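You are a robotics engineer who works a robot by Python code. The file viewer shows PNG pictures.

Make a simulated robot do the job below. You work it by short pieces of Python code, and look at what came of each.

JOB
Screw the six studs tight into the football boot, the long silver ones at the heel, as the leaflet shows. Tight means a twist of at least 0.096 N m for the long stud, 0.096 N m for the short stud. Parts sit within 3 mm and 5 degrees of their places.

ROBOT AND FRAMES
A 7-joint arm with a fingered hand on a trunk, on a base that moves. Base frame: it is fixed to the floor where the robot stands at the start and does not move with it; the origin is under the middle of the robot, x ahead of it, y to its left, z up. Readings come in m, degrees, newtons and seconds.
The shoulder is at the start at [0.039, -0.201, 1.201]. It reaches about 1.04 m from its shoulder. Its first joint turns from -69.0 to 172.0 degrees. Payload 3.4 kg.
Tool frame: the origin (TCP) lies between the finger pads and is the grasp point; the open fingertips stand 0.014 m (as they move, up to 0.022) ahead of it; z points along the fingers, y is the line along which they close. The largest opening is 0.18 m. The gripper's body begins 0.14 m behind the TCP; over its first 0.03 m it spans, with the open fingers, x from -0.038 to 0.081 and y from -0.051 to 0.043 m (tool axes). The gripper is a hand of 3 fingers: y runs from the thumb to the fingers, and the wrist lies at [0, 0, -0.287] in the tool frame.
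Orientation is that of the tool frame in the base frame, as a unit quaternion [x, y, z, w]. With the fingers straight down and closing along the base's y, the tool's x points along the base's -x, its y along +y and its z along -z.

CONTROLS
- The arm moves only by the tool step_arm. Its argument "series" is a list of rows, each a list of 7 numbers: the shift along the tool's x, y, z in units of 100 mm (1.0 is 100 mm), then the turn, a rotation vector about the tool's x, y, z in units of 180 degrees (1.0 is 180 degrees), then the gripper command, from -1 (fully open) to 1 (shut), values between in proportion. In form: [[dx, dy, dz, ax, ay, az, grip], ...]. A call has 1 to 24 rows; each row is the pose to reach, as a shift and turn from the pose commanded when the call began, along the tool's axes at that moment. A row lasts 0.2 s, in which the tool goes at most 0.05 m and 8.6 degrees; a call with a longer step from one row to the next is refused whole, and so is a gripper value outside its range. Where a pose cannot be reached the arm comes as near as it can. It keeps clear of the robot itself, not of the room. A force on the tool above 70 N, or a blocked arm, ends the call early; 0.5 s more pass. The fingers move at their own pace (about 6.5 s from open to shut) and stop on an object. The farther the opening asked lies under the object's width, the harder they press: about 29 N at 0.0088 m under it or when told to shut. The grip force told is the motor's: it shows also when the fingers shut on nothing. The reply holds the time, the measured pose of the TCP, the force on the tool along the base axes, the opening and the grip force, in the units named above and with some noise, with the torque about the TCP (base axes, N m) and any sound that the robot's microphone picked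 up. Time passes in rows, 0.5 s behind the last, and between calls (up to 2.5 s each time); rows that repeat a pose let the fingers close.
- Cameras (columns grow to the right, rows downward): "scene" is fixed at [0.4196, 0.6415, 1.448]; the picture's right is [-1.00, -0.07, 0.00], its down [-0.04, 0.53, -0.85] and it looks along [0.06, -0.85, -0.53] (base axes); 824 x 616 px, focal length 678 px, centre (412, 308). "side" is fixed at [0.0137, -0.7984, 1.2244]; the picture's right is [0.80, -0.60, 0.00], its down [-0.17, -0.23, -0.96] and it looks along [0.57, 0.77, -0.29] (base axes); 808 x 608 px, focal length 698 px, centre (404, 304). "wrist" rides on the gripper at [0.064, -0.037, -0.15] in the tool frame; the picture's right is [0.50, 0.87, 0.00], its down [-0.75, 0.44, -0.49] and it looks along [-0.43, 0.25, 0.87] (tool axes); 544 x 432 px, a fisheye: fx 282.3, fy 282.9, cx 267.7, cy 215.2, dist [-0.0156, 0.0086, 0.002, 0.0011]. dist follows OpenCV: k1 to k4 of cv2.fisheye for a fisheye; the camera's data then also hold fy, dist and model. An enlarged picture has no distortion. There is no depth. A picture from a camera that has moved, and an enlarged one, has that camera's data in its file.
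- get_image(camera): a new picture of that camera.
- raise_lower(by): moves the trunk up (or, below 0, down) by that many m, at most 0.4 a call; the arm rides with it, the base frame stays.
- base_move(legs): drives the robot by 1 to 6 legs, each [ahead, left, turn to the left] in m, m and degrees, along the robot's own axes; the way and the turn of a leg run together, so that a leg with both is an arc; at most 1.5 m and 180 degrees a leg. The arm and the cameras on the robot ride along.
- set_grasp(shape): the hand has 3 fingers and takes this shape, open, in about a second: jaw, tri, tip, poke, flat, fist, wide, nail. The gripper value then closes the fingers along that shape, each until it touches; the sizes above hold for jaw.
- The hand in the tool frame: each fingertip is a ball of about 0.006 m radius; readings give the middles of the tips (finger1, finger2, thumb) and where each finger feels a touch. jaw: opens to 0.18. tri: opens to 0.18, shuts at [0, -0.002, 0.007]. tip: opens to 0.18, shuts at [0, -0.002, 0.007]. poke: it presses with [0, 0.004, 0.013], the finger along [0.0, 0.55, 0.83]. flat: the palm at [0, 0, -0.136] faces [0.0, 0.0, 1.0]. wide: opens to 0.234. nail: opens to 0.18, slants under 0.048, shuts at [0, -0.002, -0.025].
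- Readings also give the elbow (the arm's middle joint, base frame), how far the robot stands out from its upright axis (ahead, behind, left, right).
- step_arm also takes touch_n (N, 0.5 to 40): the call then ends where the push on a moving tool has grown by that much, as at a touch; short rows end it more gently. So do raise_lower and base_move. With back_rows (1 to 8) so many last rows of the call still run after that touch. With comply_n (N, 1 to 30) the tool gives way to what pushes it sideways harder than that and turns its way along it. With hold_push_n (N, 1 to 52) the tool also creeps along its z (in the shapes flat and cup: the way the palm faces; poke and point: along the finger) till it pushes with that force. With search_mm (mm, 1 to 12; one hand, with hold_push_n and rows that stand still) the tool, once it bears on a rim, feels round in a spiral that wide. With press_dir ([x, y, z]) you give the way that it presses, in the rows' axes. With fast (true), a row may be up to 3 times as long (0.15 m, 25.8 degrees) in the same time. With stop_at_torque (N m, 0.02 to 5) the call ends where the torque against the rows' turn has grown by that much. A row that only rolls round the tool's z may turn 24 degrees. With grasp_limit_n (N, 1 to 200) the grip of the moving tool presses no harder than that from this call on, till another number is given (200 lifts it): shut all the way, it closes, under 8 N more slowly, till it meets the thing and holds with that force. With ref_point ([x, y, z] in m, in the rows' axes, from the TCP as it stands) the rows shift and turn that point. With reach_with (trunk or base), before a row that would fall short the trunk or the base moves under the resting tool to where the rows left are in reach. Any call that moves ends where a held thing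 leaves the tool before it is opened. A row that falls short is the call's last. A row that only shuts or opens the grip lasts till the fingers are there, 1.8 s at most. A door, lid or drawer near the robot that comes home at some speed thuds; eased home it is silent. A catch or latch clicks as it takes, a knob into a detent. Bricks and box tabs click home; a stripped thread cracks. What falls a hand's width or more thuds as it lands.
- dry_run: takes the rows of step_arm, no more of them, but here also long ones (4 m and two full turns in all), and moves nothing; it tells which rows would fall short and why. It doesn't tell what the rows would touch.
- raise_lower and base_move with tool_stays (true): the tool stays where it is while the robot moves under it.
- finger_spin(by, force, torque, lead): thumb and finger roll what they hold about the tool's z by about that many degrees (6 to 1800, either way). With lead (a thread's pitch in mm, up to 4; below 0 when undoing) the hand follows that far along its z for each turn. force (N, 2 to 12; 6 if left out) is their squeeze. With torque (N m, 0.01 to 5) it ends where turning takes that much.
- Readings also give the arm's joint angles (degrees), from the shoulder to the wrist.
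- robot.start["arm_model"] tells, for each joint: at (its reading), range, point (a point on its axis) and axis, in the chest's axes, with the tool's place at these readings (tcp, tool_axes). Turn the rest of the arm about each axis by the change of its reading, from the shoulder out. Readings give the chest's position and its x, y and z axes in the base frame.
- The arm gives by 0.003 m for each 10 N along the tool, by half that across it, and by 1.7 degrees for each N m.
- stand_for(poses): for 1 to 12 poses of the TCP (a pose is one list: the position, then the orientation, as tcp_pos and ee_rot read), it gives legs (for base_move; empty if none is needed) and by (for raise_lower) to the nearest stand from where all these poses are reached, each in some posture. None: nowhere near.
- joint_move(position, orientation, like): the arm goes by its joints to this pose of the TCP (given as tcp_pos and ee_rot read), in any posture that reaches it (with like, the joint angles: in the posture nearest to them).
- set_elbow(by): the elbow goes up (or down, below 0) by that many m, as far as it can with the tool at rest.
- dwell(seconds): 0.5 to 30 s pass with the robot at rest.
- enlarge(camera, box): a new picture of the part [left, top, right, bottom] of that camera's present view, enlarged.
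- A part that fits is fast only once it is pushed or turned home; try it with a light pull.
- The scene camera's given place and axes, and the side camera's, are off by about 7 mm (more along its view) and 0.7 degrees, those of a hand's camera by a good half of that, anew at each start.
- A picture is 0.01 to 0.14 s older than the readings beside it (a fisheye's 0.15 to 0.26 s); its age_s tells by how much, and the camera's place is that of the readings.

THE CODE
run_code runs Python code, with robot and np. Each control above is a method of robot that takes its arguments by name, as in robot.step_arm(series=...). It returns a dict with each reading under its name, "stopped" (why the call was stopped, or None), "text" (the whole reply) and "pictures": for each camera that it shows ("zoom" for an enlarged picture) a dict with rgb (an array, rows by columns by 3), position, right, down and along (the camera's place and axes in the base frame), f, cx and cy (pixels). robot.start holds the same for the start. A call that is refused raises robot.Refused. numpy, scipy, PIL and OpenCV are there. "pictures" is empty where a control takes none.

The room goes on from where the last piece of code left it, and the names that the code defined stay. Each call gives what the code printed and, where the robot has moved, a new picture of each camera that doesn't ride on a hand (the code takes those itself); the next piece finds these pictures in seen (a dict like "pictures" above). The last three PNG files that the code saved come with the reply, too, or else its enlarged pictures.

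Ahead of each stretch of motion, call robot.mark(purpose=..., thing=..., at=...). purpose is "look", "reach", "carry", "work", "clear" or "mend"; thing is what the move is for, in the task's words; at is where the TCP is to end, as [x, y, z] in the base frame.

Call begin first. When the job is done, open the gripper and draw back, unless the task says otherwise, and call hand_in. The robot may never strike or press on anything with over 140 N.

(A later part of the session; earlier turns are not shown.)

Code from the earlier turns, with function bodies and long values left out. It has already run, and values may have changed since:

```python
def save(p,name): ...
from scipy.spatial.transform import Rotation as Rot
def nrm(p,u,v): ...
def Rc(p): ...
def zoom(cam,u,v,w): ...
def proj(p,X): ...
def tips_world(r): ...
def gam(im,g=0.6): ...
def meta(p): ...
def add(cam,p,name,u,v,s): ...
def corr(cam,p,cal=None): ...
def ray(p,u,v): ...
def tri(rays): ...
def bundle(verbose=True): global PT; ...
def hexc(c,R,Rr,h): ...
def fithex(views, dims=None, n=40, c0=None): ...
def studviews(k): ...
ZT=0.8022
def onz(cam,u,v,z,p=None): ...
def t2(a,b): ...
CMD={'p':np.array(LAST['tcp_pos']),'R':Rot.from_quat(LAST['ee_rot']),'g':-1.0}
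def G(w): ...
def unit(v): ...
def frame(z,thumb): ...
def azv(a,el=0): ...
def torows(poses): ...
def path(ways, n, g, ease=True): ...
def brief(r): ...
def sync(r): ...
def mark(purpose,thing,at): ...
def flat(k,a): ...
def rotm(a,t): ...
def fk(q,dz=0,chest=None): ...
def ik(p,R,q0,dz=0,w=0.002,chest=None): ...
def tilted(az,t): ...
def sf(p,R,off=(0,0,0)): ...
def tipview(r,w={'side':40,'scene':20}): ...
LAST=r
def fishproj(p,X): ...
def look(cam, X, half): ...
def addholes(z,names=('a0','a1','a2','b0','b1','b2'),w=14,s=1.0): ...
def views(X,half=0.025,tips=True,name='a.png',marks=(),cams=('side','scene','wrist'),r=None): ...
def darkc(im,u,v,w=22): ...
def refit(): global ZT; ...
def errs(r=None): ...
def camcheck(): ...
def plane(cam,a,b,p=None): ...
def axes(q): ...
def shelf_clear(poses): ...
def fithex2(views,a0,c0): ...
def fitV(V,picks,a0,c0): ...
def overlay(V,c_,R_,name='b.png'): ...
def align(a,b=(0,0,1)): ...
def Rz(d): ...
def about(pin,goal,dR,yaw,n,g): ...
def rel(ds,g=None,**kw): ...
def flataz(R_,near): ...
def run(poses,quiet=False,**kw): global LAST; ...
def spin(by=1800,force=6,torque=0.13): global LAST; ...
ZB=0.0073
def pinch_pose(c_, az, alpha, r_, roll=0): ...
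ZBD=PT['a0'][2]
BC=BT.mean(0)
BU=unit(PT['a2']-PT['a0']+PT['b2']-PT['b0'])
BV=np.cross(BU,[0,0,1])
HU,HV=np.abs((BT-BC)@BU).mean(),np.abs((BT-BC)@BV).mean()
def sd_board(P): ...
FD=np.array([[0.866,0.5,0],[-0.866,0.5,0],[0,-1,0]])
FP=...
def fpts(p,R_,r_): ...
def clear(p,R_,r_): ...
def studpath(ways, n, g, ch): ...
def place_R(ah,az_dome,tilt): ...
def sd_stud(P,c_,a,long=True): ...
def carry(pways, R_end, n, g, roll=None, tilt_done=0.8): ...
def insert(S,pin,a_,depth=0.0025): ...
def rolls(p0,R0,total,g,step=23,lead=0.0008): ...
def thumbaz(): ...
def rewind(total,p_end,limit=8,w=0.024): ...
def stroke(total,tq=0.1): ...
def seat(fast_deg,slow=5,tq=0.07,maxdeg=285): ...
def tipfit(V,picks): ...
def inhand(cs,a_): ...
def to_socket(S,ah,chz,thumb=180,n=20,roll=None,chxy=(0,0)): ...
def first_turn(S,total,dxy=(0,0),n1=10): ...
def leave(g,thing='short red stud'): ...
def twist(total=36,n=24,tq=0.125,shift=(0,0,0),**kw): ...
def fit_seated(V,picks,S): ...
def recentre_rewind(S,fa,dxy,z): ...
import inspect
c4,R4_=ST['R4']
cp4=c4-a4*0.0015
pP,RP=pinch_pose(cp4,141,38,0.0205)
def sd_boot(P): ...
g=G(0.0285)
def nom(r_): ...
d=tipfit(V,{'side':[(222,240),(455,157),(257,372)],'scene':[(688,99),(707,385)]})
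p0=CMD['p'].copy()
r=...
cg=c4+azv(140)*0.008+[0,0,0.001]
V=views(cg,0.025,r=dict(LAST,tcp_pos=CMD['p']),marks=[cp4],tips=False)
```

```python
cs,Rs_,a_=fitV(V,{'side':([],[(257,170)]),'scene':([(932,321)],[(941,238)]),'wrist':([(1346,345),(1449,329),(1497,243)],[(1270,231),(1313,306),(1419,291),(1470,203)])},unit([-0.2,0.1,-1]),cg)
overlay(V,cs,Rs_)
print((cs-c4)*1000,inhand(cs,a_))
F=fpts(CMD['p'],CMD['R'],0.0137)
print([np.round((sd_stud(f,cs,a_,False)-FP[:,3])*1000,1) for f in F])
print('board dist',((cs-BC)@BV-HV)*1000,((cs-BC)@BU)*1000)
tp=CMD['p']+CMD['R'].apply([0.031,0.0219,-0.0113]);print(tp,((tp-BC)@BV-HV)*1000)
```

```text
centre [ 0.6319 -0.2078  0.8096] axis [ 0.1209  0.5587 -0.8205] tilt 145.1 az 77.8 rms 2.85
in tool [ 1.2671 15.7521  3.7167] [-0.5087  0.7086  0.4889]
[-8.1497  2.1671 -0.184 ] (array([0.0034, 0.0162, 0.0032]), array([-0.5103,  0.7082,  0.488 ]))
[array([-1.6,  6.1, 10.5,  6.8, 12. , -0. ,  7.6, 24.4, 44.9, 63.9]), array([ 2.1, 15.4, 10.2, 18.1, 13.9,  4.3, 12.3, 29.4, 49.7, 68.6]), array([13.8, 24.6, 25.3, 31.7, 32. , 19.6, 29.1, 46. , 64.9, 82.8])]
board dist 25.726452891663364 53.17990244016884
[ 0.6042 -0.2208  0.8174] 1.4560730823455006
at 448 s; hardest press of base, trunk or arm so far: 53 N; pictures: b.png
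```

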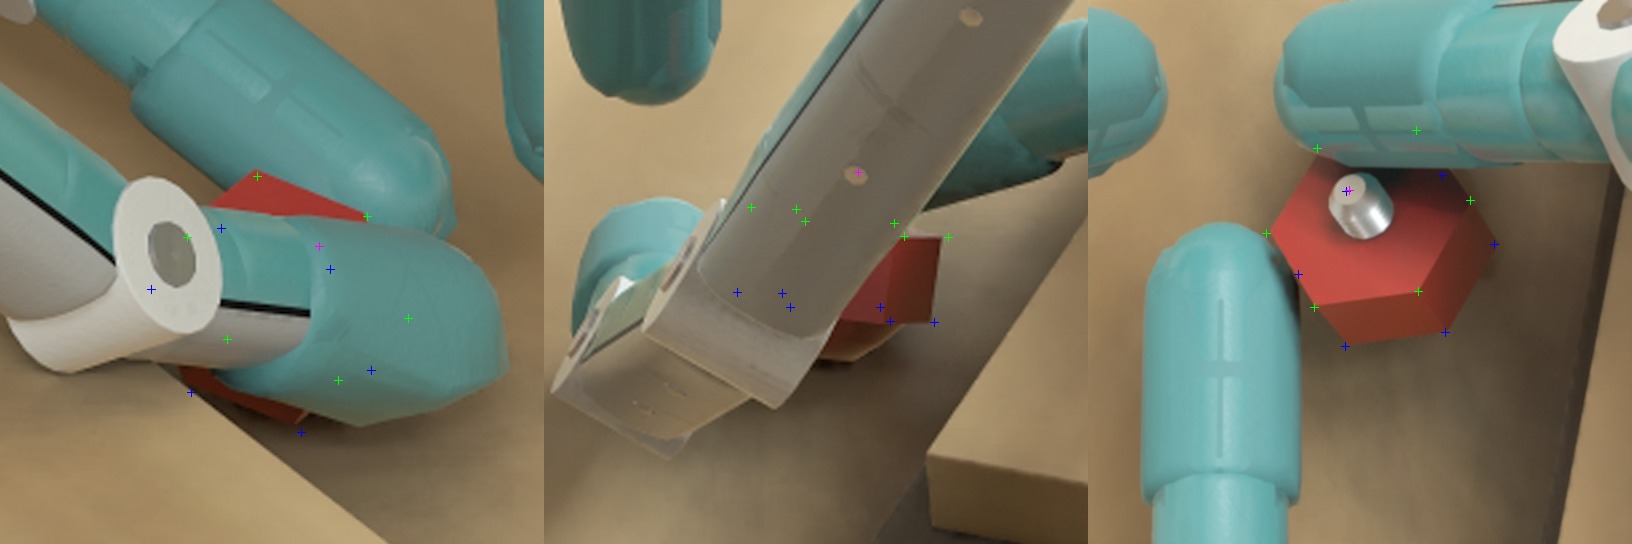

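```python
c5,a5=cs.copy(),a_.copy()
yv=CMD['R'].apply([0,1,0]);g=G(0.029)
R3=frame([0,0,-1],azv(347));p3=np.r_[c5[:2],ZT+0.0093+ZB]
sv=dict(CMD);sv['p']=CMD['p'].copy()
p1=CMD['p']-yv*0.003+[0.0005,0,0.0015]
CMD['p']=p1
ps=[(p1,CMD['R'],g)]+path([(p1+[0,0,0.012],Rot.from_rotvec((R3*RP.inv()).as_rotvec()*0.12)*RP),(p3+[0,0,0.016],R3)],8,g,ease=False)
CMD.update(sv)
for p,R_,_ in [(CMD['p'],CMD['R'],0)]+ps+[(p3+[0,0,z_],R3,g) for z_ in (0.008,0.004,0)]:
    rr=0.0213 if _ else 0.0137
    F=fpts(p,R_,rr);t,b=clear(p,R_,rr)
    print(p,'stud',np.round([(sd_stud(f,c5,a5,False)-FP[:,3]).min()*1000 for f in F],1),'board',np.round(b,1),'table',np.round(t,1))
print(robot.dry_run(series=torows(ps))['text'])
q=np.array(LAST['joint angles'])
for nm,cS in (('sq0',np.array([0.5386,-0.2698,ZBD+0.009])),('sq1',np.array([0.5507,-0.2159,ZBD+0.009]))):
  for az in (100,130,160,190,210):
    for al in (50,58):
        p,R_=pinch_pose(cS,az,al,0.0205);q2,e=ik(p,R_,q);print(nm,az,al,np.round(q2),round(e,4))
```

```text
[ 0.6425 -0.2119  0.822 ] stud [-1.6  2.1 13.8] board [ 3.2 19.2 42.4] table [ 1.5  1.5 17.5]
[ 0.6448 -0.2134  0.8254] stud [ 2.8  7.8 25.6] board [ 1.8 22.6 52.5] table [ 2.5  2.5 25.5]
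[ 0.6448 -0.2134  0.8355] stud [ 6.9 11.  31.8] board [ 9.5 28.7 57. ] table [13.  12.6 34.5]
[ 0.6447 -0.2133  0.8374] stud [ 8.8 11.  32.2] board [13.  28.9 57.8] table [15.5 14.6 34.8]
[ 0.644  -0.213   0.8373] stud [ 9.4  9.9 30.4] board [15.1 27.  56.8] table [16.2 14.9 32.7]
[ 0.6427 -0.2124  0.8372] stud [ 9.9  8.9 27.9] board [15.9 24.9 55. ] table [16.9 15.4 30. ]
[ 0.6407 -0.2116  0.8368] stud [10.3  8.3 24.7] board [14.5 22.3 52.3] table [17.4 16.  27.1]
[ 0.6383 -0.2105  0.8361] stud [10.6  8.3 20.6] board [12.7 18.4 48.8] table [17.7 16.5 24. ]
[ 0.6353 -0.2092  0.8351] stud [11.   9.2 15.9] board [10.7 13.2 44.5] table [17.6 16.9 20.7]
[ 0.6319 -0.2078  0.8336] stud [11.6 10.9 10.4] board [ 8.3  8.5 39.5] table [17.1 17.1 17.1]
[ 0.6319 -0.2078  0.8256] stud [8.1 6.8 6.2] board [ 5.6  6.  37.4] table [9.1 9.1 9.1]
[ 0.6319 -0.2078  0.8216] stud [5.9 5.  5.4] board [ 2.5  2.7 37. ] table [5.1 5.1 5.1]
[ 0.6319 -0.2078  0.8176] stud [4.6 4.5 5.3] board [ 1.6  2.  36.8] table [1.1 1.1 1.1]
every row is in reach
fingertips at the last pose, as now bent (base frame): [[0.623, -0.22, 0.825], [0.627, -0.196, 0.825], [0.644, -0.213, 0.826]]
sq0 100 50 [ 102.   35. -124.  102. -116.  103.  149.] 0.0
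sq0 100 58 [ 101.   28. -129.   99. -116.  105.  154.] 0.0
sq0 130 50 [  97.   50. -117.  124. -142.  100.  130.] 0.0001
sq0 130 58 [  98.   42. -125.  123. -145.  105.  140.] 0.0001
sq0 160 50 [  74.   76.  -94.  136. -161.   77.   95.] 0.0003
sq0 160 58 [ 115.   50. -147.  137. -164.   84.  129.] 0.1797
sq0 190 50 [  58.   92.  -79.  128. -149.   32.   60.] 0.0001
sq0 190 58 [ 125.   99. -147.  131. -164.   29.   64.] 0.0136
sq0 210 50 [ 50.  95. -86. 114. -53.   5. -55.] 0.0001
sq0 210 58 [ -20.  104.  -21.  112. -115.  -15.   17.] 0.0
sq1 100 50 [ 102.   26. -125.   97. -110.  102.  152.] 0.0
sq1 100 58 [ 101.   19. -130.   93. -110.  105.  156.] 0.0
sq1 130 50 [ 100.   38. -121.  119. -135.  100.  137.] 0.0001
sq1 130 58 [ 100.   30. -128.  118. -137.  105.  146.] 0.0001
sq1 160 50 [  77.   65.  -95.  135. -160.   86.   98.] 0.0001
sq1 160 58 [ 109.   42. -142.  136. -164.   90.  135.] 0.0003
sq1 190 50 [  49.   84.  -67.  131. -152.   43.   63.] 0.0004
sq1 190 58 [ -21.   48.   13.  130. -143.   44.   16.] 0.0002
sq1 210 50 [  43.   89.  -68.  116. -105.   15.    1.] 0.0
sq1 210 58 [  68.   90. -100.  115. -103.    0.   -4.] 0.0041
at 448 s; hardest press of base, trunk or arm so far: 53 N; pictures: scene, side
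```

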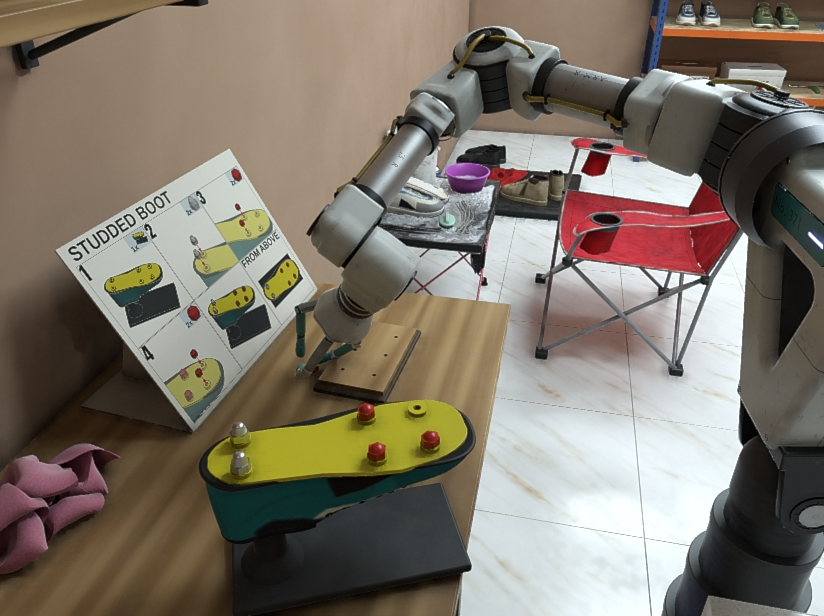

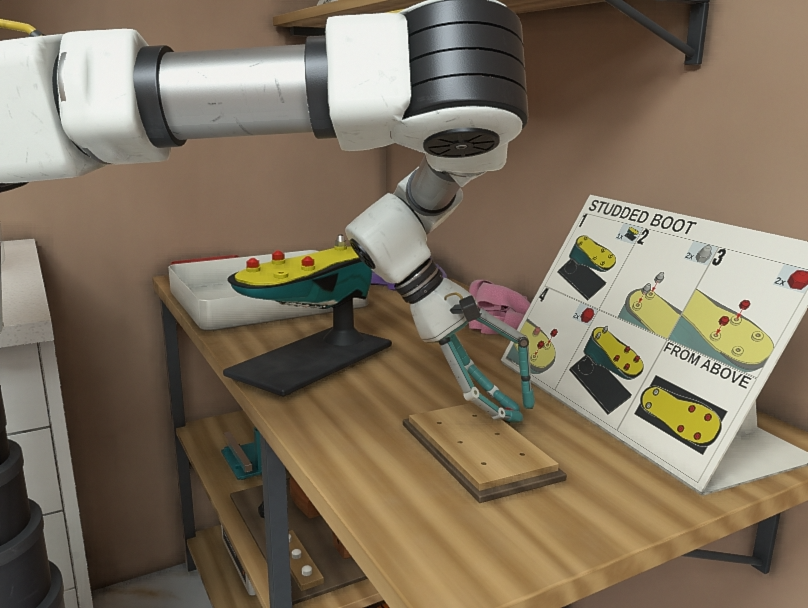

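```python
g=G(0.0265)
ps=[(p,R_,g) for p,R_,_ in ps]
mark('mend','short red stud',p3)
r=run(ps)
V=views(c5+[0,0,0.008],0.036,r=nom(0.020),marks=[c5])
```

```text
clock: 450.3
tcp_pos: [0.6308, -0.2085, 0.8327]
ee_rot: [-0.623, 0.783, -0.001, 0.002]
ft_force: [0.4, -0.9, 0.3]
moment: [-0.01, 0.02, 0.05]
grip_width: 0.0262
grasp_force: 0.0
shape: tip
fingertips: [[0.0175, 0.0101, 0.0067], [-0.0172, 0.0101, 0.0063], [-0.0001, -0.0191, 0.0074]]
joint angles: [100.4, 48.3, -113.0, 80.0, -82.6, 73.0, 42.7]
joints allow a turn about the tool's z of: [130.0, -210.0]
hardest press of base, trunk or arm so far: 53 N
stops so far: 2
stopped: None
err mm [-1.1394 -0.7302 -0.9256] deg [ 0.053  -0.2505  0.0156]
at 450 s; hardest press of base, trunk or arm so far: 53 N; pictures: scene, side, a.png
```

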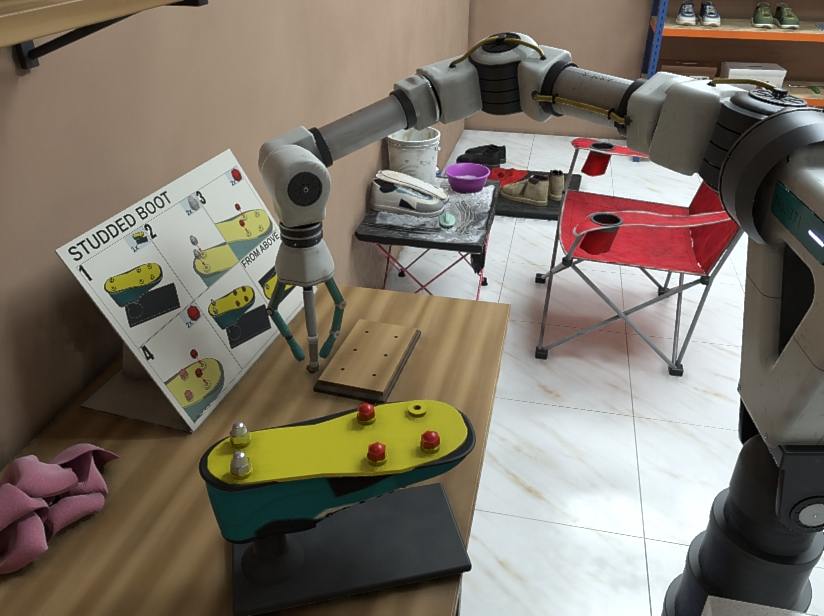

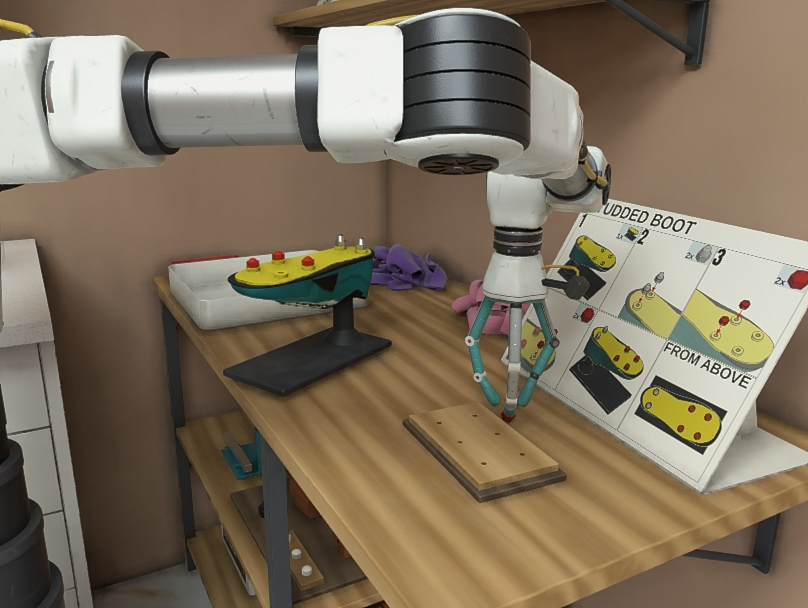

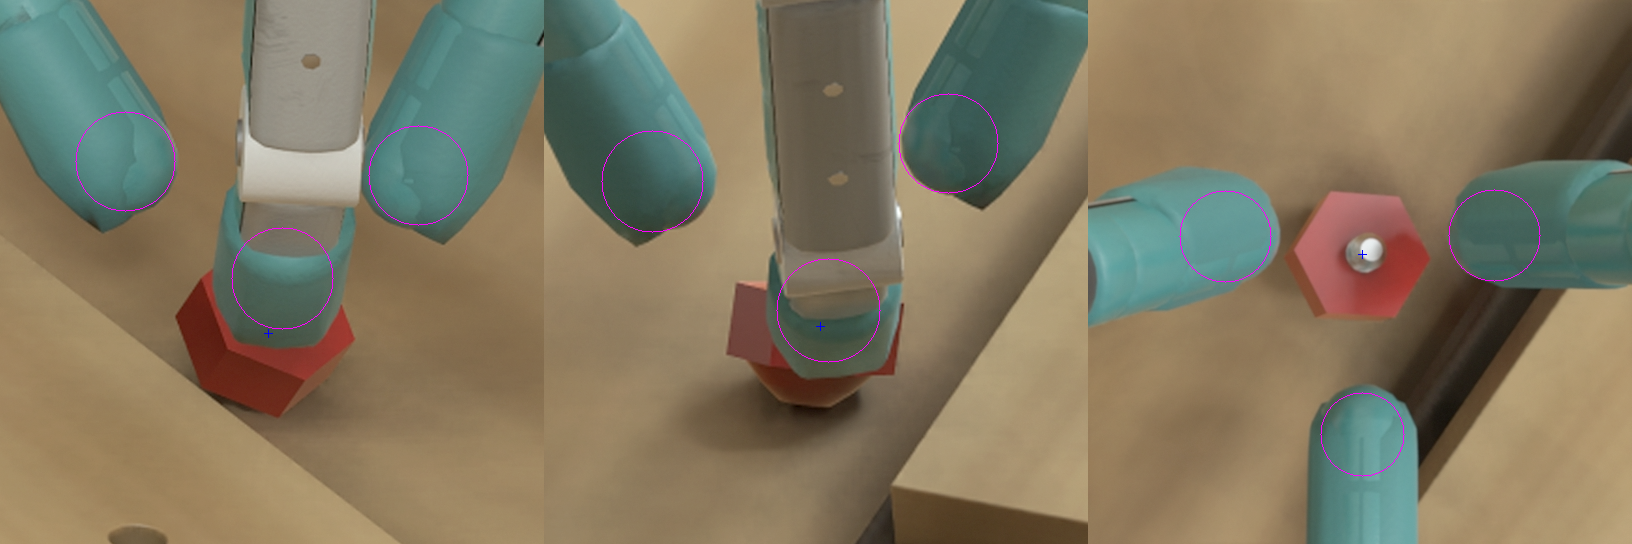

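```python
c5,R5,a5=fitV(V,{'side':([(200,385),(277,417)],[(176,316),(228,347),(305,379),(355,339)]),'scene':([(726,354),(894,374)],[(736,282),(904,302)]),'wrist':([],[(1331,191),(1399,196),(1430,258),(1395,316),(1326,315),(1293,250)])},a5,c5)
overlay(V,c5,R5)
d=tipfit(V,{'side':[(122,160),(420,176),(283,278)],'scene':[(661,178),(953,142),(833,312)]})
```

```text
centre [ 0.6323 -0.207   0.8091] axis [ 0.1297  0.4416 -0.8878] tilt 152.6 az 73.6 rms 7.42
in tool [-1.7234 -0.9931 23.5637] [-0.4577 -0.0236  0.8888]
offset mm [-0.5015 -0.2177  0.1719] r 20.08326751497887 rms 2.087557497046917
at 450 s; hardest press of base, trunk or arm so far: 53 N; pictures: b.png
```

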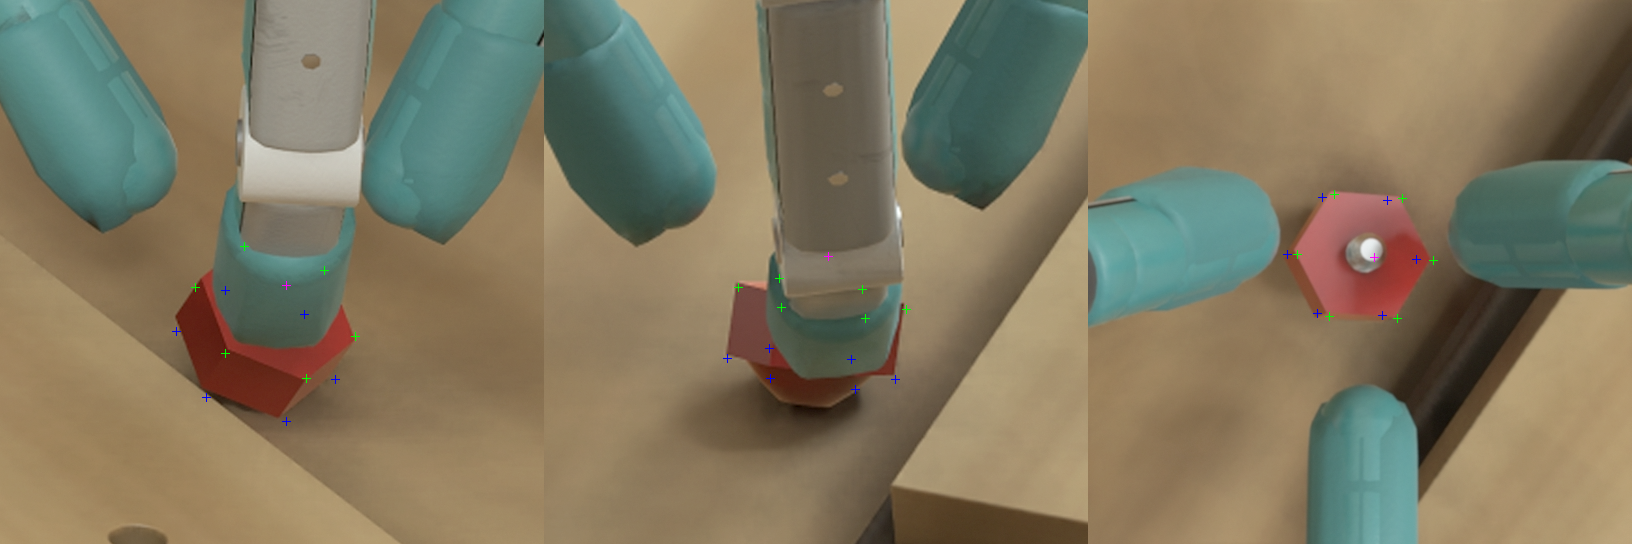

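```python
c5,R5,a5=fitV(V,{'side':([(176,316),(200,385),(277,417)],[(228,347),(305,379),(355,339)]),'scene':([(726,354),(894,374)],[(736,282),(904,302)]),'wrist':([],[(1331,191),(1399,196),(1430,258),(1395,316),(1326,315),(1293,250)])},a5,c5)
assert np.linalg.norm(c5-cs)<0.0015
CMD['p']=CMD['p']+d
p3=np.r_[c5[:2],ZT+0.0090+ZB]
mark('reach','short red stud',p3)
r=run([(p3+[0,0,z_],R3,g) for z_ in (0.010,0.004,0)],touch_n=3)
if not r['stopped']:
    r=rel([[0,0,0],[0,0,0]],g=1.0,grasp_limit_n=4)
V=views(c5+[0,0,0.003],0.03,r=dict(LAST,tcp_pos=CMD['p']),marks=[c5])
```

```text
centre [ 0.6324 -0.2069  0.8099] axis [ 0.083   0.5557 -0.8272] tilt 145.8 az 81.5 rms 1.15
in tool [-1.861  -1.1598 22.8348] [-0.5586  0.0473  0.8281]
clock: 451.5
tcp_pos: [0.6318, -0.2089, 0.8176]
ee_rot: [-0.622, 0.783, -0.001, 0.002]
ft_force: [0.2, -0.1, 0.4]
moment: [0.02, -0.02, 0.01]
grip_width: 0.0262
grasp_force: 0.1
shape: tip
fingertips: [[0.0175, 0.0101, 0.0067], [-0.0172, 0.0101, 0.0063], [-0.0001, -0.0191, 0.0074]]
joint angles: [98.8, 47.9, -113.1, 79.3, -83.1, 71.5, 42.6]
joints allow a turn about the tool's z of: [130.0, -210.0]
hardest press of base, trunk or arm so far: 53 N
stops so far: 2
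stopped: None
err mm [-0.6481 -1.974   0.2744] deg [ 0.053  -0.2507 -0.0741]
clock: 452.8
tcp_pos: [0.6318, -0.209, 0.8175]
ee_rot: [-0.622, 0.783, -0.001, 0.002]
ft_force: [-0.1, 0.3, -0.2]
mean force: [0.06, -0.24, 0.44]
moment: [-0.01, 0.0, 0.0]
grip_width: 0.0167
grasp_force: 2.6
shape: tip
fingertips: [[0.0106, 0.0058, 0.0075], [-0.0114, 0.0081, 0.0068], [0.0007, -0.0131, 0.0077]]
touch: [[0.007, 0.0056, 0.01], [-0.0084, 0.0054, 0.0054], [0.0005, -0.0093, 0.0071]]
joint angles: [98.7, 47.9, -113.1, 79.3, -83.1, 71.5, 42.6]
joints allow a turn about the tool's z of: [130.0, -210.0]
hardest press of base, trunk or arm so far: 53 N
stops so far: 2
stopped: None
err mm [-0.6481 -2.074   0.1744] deg [ 0.053  -0.2507 -0.0741]
at 453 s; hardest press of base, trunk or arm so far: 53 N; pictures: scene, side, a.png
```

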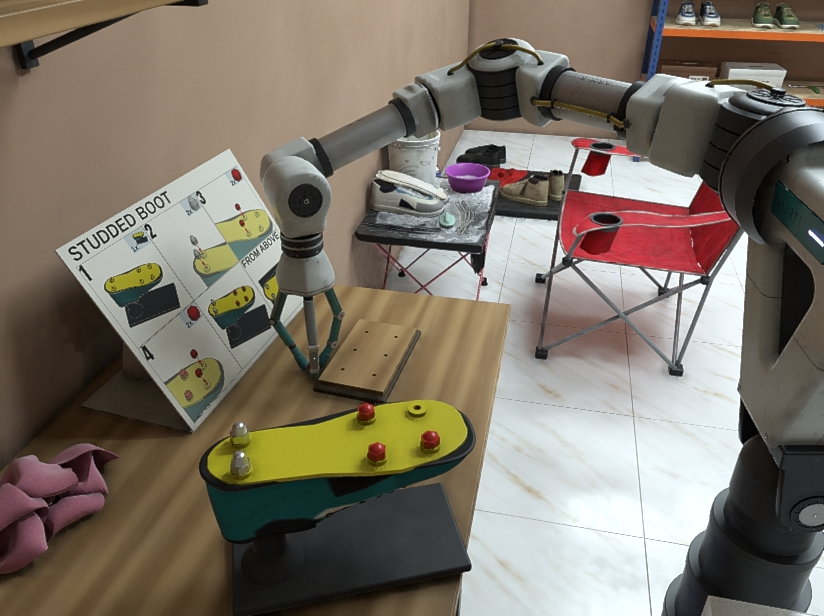

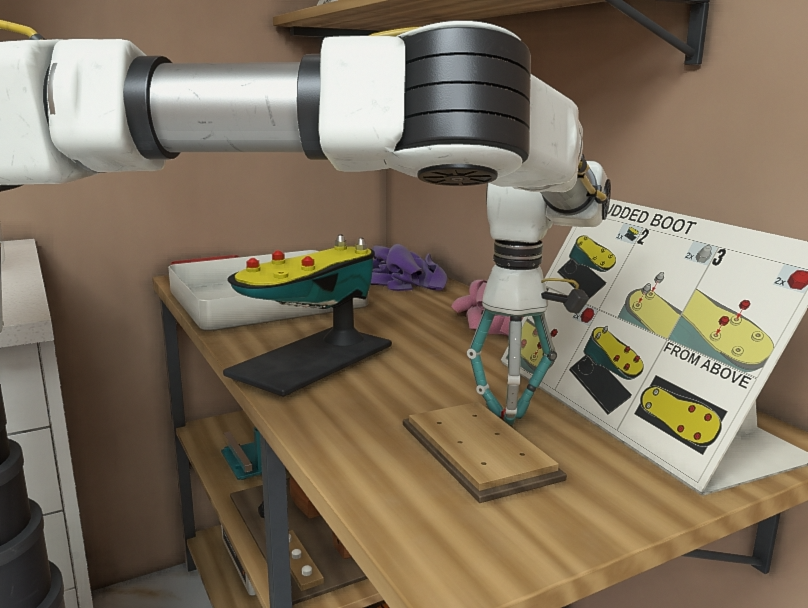

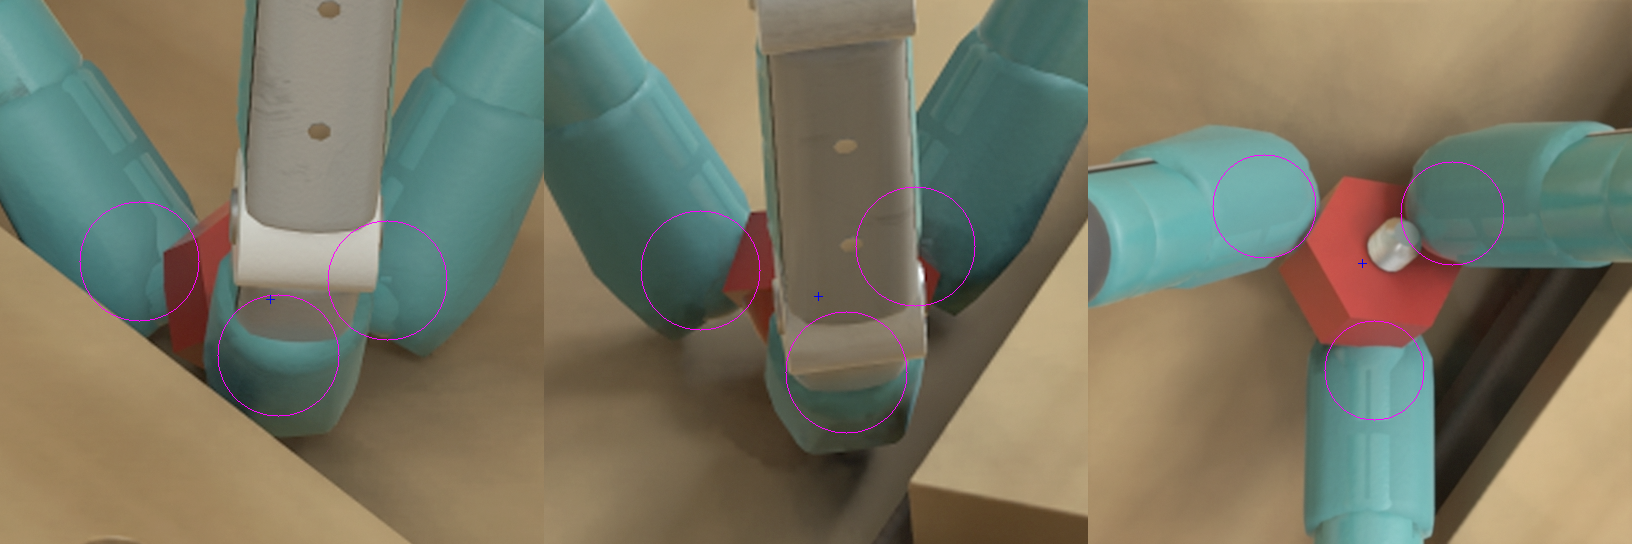

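```python
cs,Rs_,a_=fitV(V,{'side':([(165,251),(173,346)],[]),'scene':([(725,289)],[(750,212)]),'wrist':([(1279,266),(1321,344),(1404,348)],[(1344,177),(1306,234),(1349,310),(1436,317)])},unit([0.4,0.8,-0.3]),c5)
overlay(V,cs,Rs_);print(inhand(cs,a_))
```

```text
centre [ 0.6312 -0.2079  0.8112] axis [ 0.1684  0.8438 -0.5095] tilt 120.6 az 78.7 rms 2.34
in tool [-0.9734  0.8573  6.2637] [-0.8591  0.0289  0.511 ]
(array([0.0012, 0.001 , 0.0061]), array([-0.8601,  0.0257,  0.5095]))
at 453 s; hardest press of base, trunk or arm so far: 53 N; pictures: b.png
```

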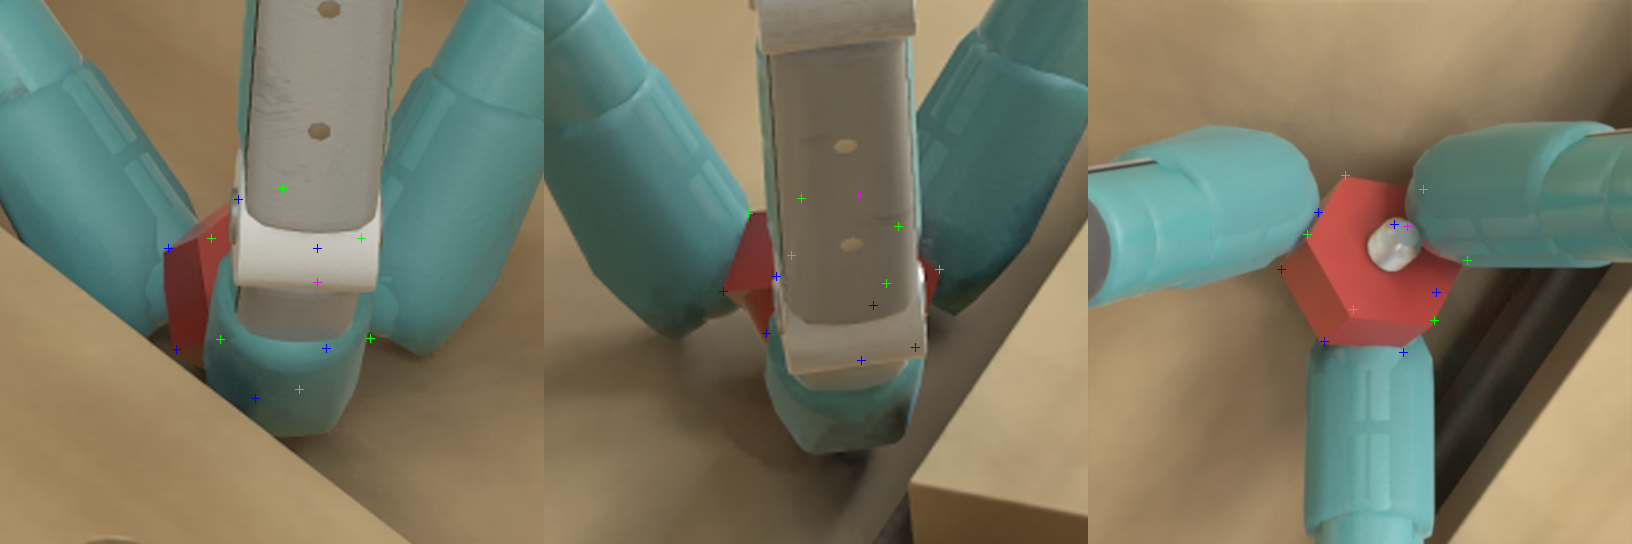

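```python
def tri2(us,ud):
    A=np.zeros((3,3));b=np.zeros(3)
    for cam,u in(('scene',us),('side',ud)):
        p=corr(cam,seen[cam]);d=unit(np.array(p['along'])+np.array(p['right'])*(u[0]-p['cx'])/p['f']+np.array(p['down'])*(u[1]-p['cy'])/p['f'])
        M=np.eye(3)-np.outer(d,d);A+=M;b+=M@p['position']
    return np.linalg.solve(A,b)
LF=[tri2((56,251),(590,195)),tri2((193,431),(501,362)),tri2((317,289),(702,492))];print(LF)
cS=BC+BU*0.028+BV*(HV-0.0068)+[0,0,0.0102]
mark('carry','short red stud',cS+[0,0,0.006])
r=rel([[0,0,0.005],[0,0,0.013],[0,0,0.022]])
V=views(cs+[0,0,0.022],0.028,r=dict(LAST,tcp_pos=CMD['p']),tips=False)
```

```text
[array([ 0.9175, -0.0876,  1.0654]), array([ 0.7719, -0.0532,  0.8044]), array([ 0.6735, -0.4617,  0.8062])]
clock: 453.9
tcp_pos: [0.6315, -0.2086, 0.8387]
ee_rot: [-0.622, 0.783, -0.001, 0.002]
ft_force: [-0.2, 0.1, -0.6]
moment: [0.0, 0.01, -0.01]
grip_width: 0.0168
grasp_force: 2.7
shape: tip
fingertips: [[0.0106, 0.0058, 0.0075], [-0.0114, 0.0081, 0.0068], [0.0007, -0.0131, 0.0077]]
touch: [[0.0071, 0.0048, 0.0091], [-0.0081, 0.0051, 0.0073], [-0.0002, -0.0085, 0.0066]]
joint angles: [102.1, 48.2, -114.4, 80.5, -81.5, 72.9, 42.9]
joints allow a turn about the tool's z of: [130.0, -210.0]
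hardest press of base, trunk or arm so far: 53 N
stops so far: 2
stopped: None
err mm [-0.9481 -1.674  -0.6256] deg [ 0.053  -0.2507 -0.0741]
at 454 s; hardest press of base, trunk or arm so far: 53 N; pictures: scene, side, a.png
```

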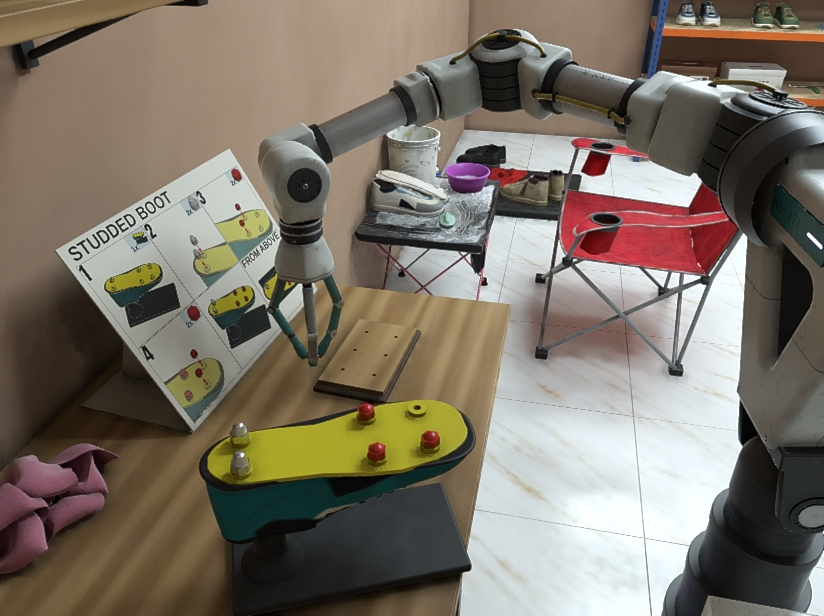

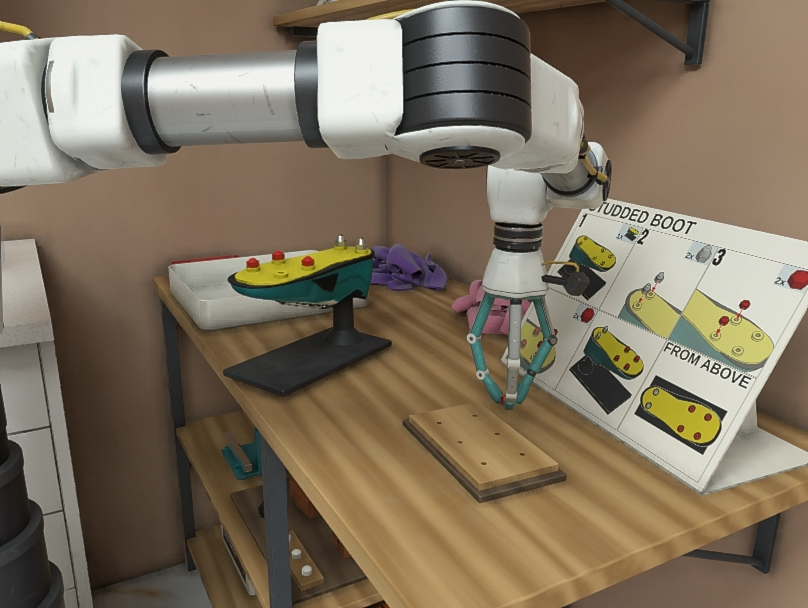

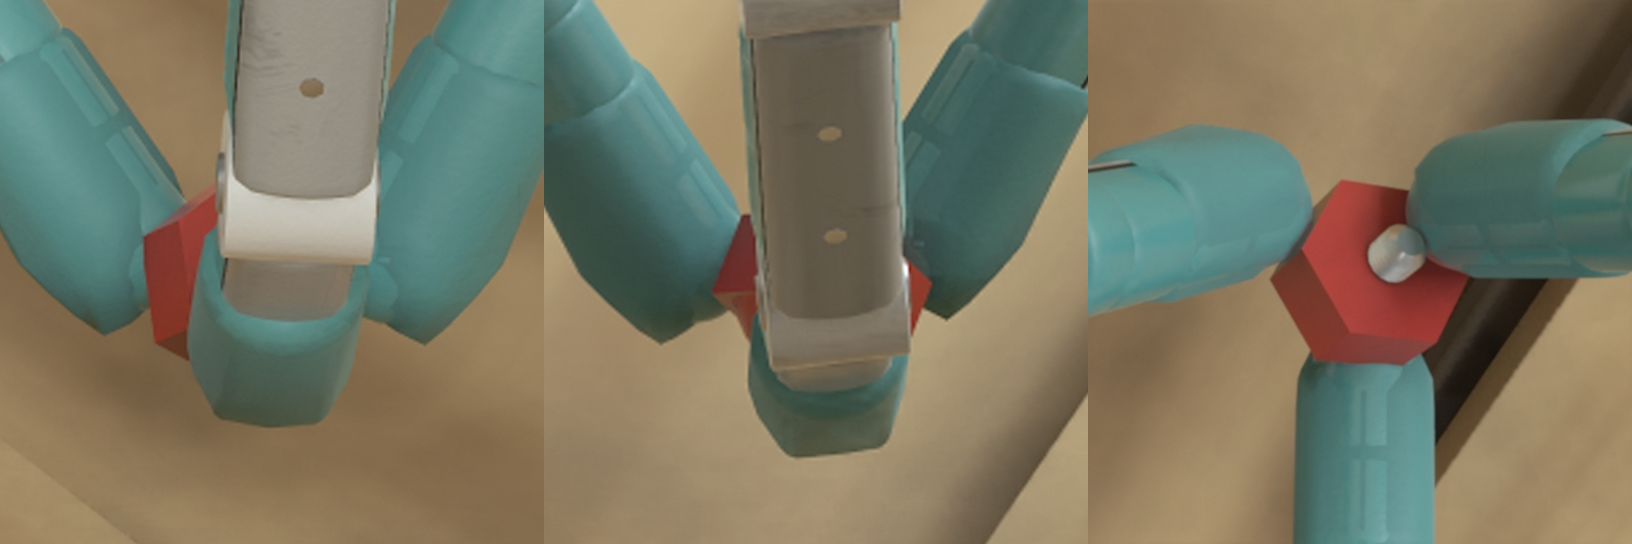

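```python
cs,Rs_,a_=fitV(V,{'side':([(145,236),(155,343)],[(179,222)]),'scene':([(714,292)],[(741,214),(931,285)]),'wrist':([(1271,279),(1315,362),(1402,365)],[(1341,180),(1302,245),(1348,333),(1438,340)])},a_,cs+[0,0,0.022])
overlay(V,cs,Rs_);ch,ah=inhand(cs,a_);print(ch,ah)
nL=unit(np.cross(LF[0]-LF[1],LF[2]-LF[1]));nL*=-np.sign(nL[0]);print(nL)
def setR(ah,az_dome,tilt):
    Rv=frame([0,0,-1],azv(0));d=Rv.apply(ah);Rv=Rz(az_dome-np.degrees(np.arctan2(d[1],d[0])))*Rv
    return align(Rv.apply(ah),azv(az_dome,90-tilt))*Rv
q=np.array(LAST['joint angles'])
for azd in (172,180,188):
  for tl in (92,96):
    for ed in (0.0055,0.007):
        R_=setR(ah,azd,tl);cS=BC+BU*0.028+BV*(HV-ed)+[0,0,0.0100];p=cS-R_.apply(ch)
        q2,e=ik(p,R_,q)
        print(azd,tl,ed,np.round(clear(p,R_,0.0135)[1],1),np.round(clear(p,R_,0.0195)[1],1),np.round(q2),round(e,4),'leaflet cam %.0f wrist %.0f'%((p+R_.apply([0.064,-0.037,-0.15])-LF[1])@nL*1000,(p+R_.apply([0,0,-0.287])-LF[1])@nL*1000),shelf_clear([(p,R_,0)]))
```

```text
centre [ 0.6301 -0.207   0.832 ] axis [ 0.2312  0.8198 -0.5239] tilt 121.6 az 74.3 rms 3.44
in tool [-1.2103  1.7355  6.6547] [-0.8499 -0.0376  0.5257]
[0.0006 0.0023 0.0073] [-0.8508 -0.0409  0.5239]
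[-0.843   0.2052  0.4973]
172 92 0.0055 [0.2 9.  1.6] [ 3.3 11.5  1.8] [  91.   35. -109.   46.  -68.  102.  -76.] 0.0 leaflet cam 68 wrist 128 [207.]
172 92 0.007 [-0.8  9.   1.6] [ 1.9 11.5  1.8] [  91.   35. -109.   46.  -68.  101.  -76.] 0.0 leaflet cam 70 wrist 129 [207.]
172 96 0.0055 [0.9 8.  1.5] [ 4.2 10.2  1.6] [  91.   39. -107.   53.  -71.   98.  -73.] 0.0 leaflet cam 80 wrist 148 [197.]
172 96 0.007 [-0.   8.   1.5] [ 2.7 10.2  1.6] [  91.   39. -107.   53.  -71.   98.  -72.] 0.0 leaflet cam 81 wrist 150 [197.]
180 92 0.0055 [0.4 9.  1.6] [ 4.  11.5  1.8] [  91.   34. -111.   46.  -70.  102.  -82.] 0.0 leaflet cam 76 wrist 131 [207.]
180 92 0.007 [-0.6  9.   1.6] [ 2.5 11.5  1.8] [  91.   34. -111.   47.  -70.  102.  -82.] 0.0 leaflet cam 77 wrist 132 [207.]
180 96 0.0055 [1.2 8.  1.5] [ 4.7 10.2  1.6] [  92.   37. -109.   53.  -73.   98.  -79.] 0.0 leaflet cam 87 wrist 151 [197.]
180 96 0.007 [0.2 8.  1.5] [ 3.3 10.2  1.6] [  92.   37. -109.   54.  -73.   98.  -78.] 0.0 leaflet cam 88 wrist 152 [197.]
188 92 0.0055 [0.5 9.  1.6] [ 4.3 11.5  1.8] [  92.   32. -112.   48.  -73.  102.  -88.] 0.0 leaflet cam 86 wrist 137 [207.]
188 92 0.007 [-0.5  9.   1.6] [ 2.8 11.5  1.8] [  92.   33. -112.   48.  -73.  102.  -87.] 0.0 leaflet cam 87 wrist 138 [207.]
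188 96 0.0055 [1.2 8.  1.5] [ 5.  10.2  1.6] [  93.   36. -110.   54.  -75.   99.  -84.] 0.0 leaflet cam 97 wrist 156 [197.]
188 96 0.007 [0.2 8.  1.5] [ 3.6 10.2  1.6] [  93.   36. -110.   55.  -75.   99.  -84.] 0.0 leaflet cam 98 wrist 157 [197.]
at 454 s; hardest press of base, trunk or arm so far: 53 N; pictures: b.png
```

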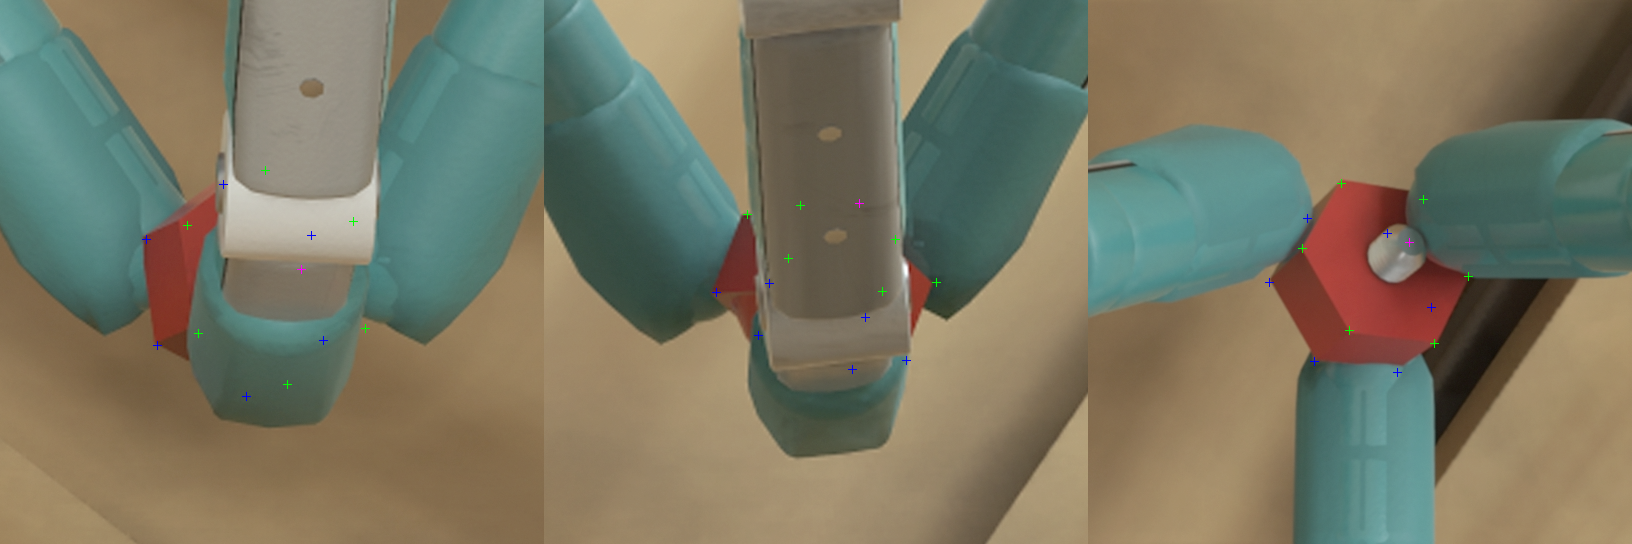

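```python
ch=np.array([0.0009,0.0016,0.0068]);ah=unit([-0.853,-0.01,0.522])
RS=setR(ah,176,96);cS=BC+BU*0.028+BV*(HV-0.006)+[0,0,0.0100]
ps=studpath([(cS+[0,0,0.006],RS)],17,1.0,ch)
ps=[(p+[0,0,0.005*np.sin(np.pi*(i+1)/17)],R_,g_) for i,(p,R_,g_) in enumerate(ps)]
print(min(clear(p,R_,0.0135)[1].min() for p,R_,_ in ps),min(sd_board(p+R_.apply(ch))[0] for p,R_,_ in ps)*1000-10.7,shelf_clear(ps).min())
d_=robot.dry_run(series=torows(ps))['text'];print(d_);assert d_.startswith('every')
mark('carry','short red stud',cS-RS.apply(ch))
r=run(ps)
edge=[BC+BU*u+BV*HV for u in (0.008,0.018,0.028,0.038,0.048)]
V=views(cS+[0,0,0.004],0.028,r=dict(LAST,tcp_pos=CMD['p']),marks=edge)
```

```text
3.8273218539946328 5.300000000000015 163.0
every row is in reach
fingertips at the last pose, as now bent (base frame): [[0.604, -0.232, 0.83], [0.583, -0.232, 0.839], [0.595, -0.211, 0.834]]
clock: 457.8
tcp_pos: [0.5977, -0.2258, 0.8411]
ee_rot: [0.975, -0.031, -0.221, -0.006]
ft_force: [0.0, 0.5, 0.1]
moment: [0.0, -0.02, 0.02]
grip_width: 0.0175
grasp_force: 2.6
shape: tip
fingertips: [[0.0106, 0.0058, 0.0075], [-0.0122, 0.0072, 0.0057], [0.0007, -0.0131, 0.0077]]
touch: [[0.0073, 0.0046, 0.0081], [-0.0079, 0.0047, 0.0074], [-0.0006, -0.0089, 0.0069]]
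joint angles: [93.2, 38.1, -109.2, 54.2, -71.1, 98.1, -72.2]
joints allow a turn about the tool's z of: [250.0, -100.0]
hardest press of base, trunk or arm so far: 53 N
stops so far: 2
stopped: None
err mm [ 0.0303 -1.8467 -0.2479] deg [-0.3979  0.1018 -0.2225]
at 458 s; hardest press of base, trunk or arm so far: 53 N; pictures: scene, side, a.png
```

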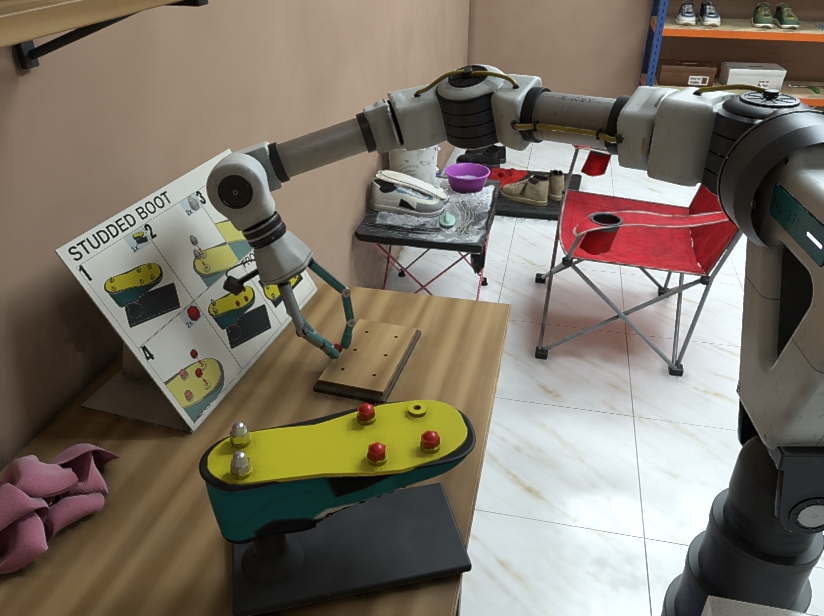

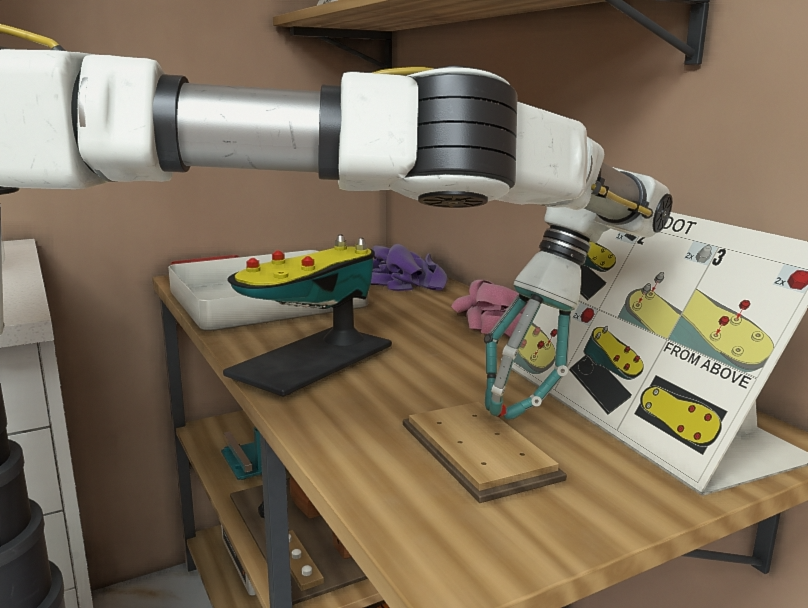

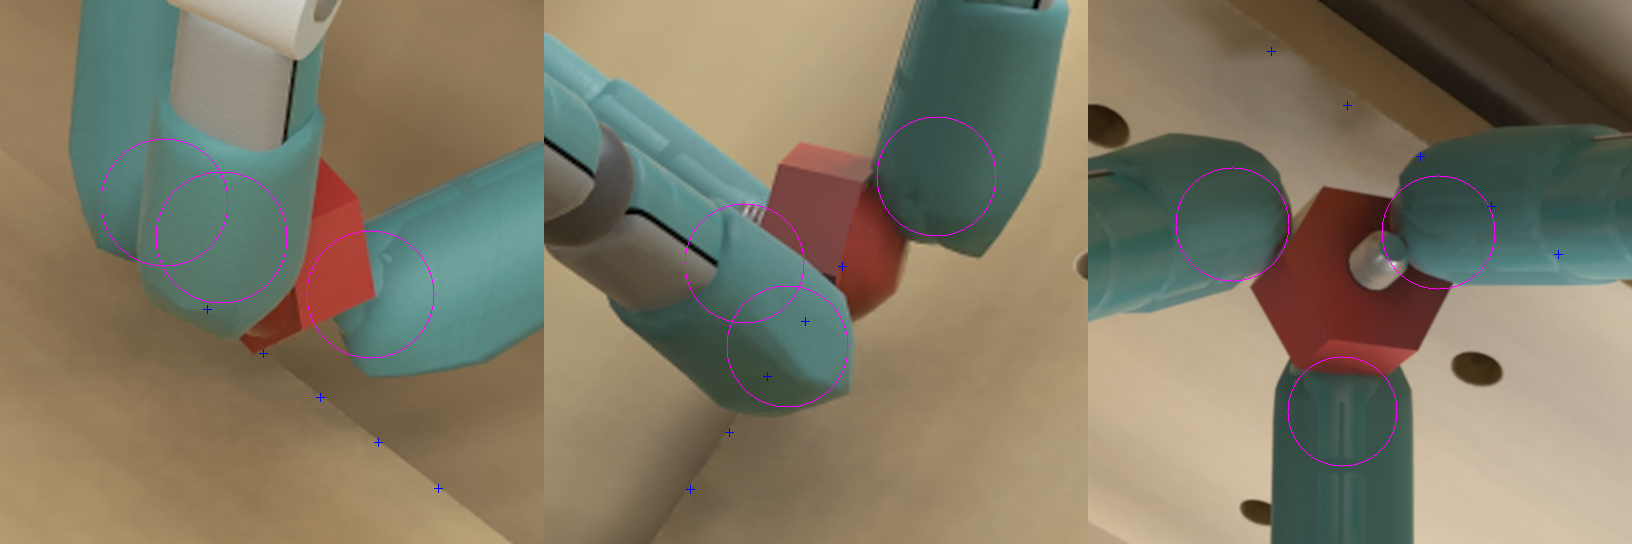

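```python
pk={'side':([(254,353),(302,329)],[(375,295),(358,196)]),'scene':([(860,183),(835,272)],[(799,142),(778,164)])}
cs,Rs_,a_=fitV(V,pk,azv(176,-6),cS+[0,0,0.006])
overlay(V,cs,Rs_);print(inhand(cs,a_),'edge dist',(HV-(cs-BC)@BV)*1000,'height',(cs[2]-ZBD)*1000)
_=fitV(V,{'wrist':([(1251,288),(1295,366)],[(1324,187),(1284,252),(1330,339),(1418,350)])},a_,cs)
```

```text
centre [ 0.5954 -0.2255  0.8361] axis [-0.9841  0.1023 -0.145 ] tilt 98.3 az 174.1 rms 1.02
in tool [ 0.1011 -0.2123  5.4891] [-0.8295 -0.0403  0.557 ]
(array([0.0003, 0.0017, 0.0056]), array([-0.83  , -0.0431,  0.5561])) edge dist 6.013610670664769 height 17.289782516275775
centre [ 0.5954 -0.2249  0.8344] axis [-0.986   0.1018 -0.1324] tilt 97.6 az 174.1 rms 0.97
in tool [ 0.7972 -0.8094  7.0256] [-0.8366 -0.0397  0.5464]
at 458 s; hardest press of base, trunk or arm so far: 53 N; pictures: b.png
```

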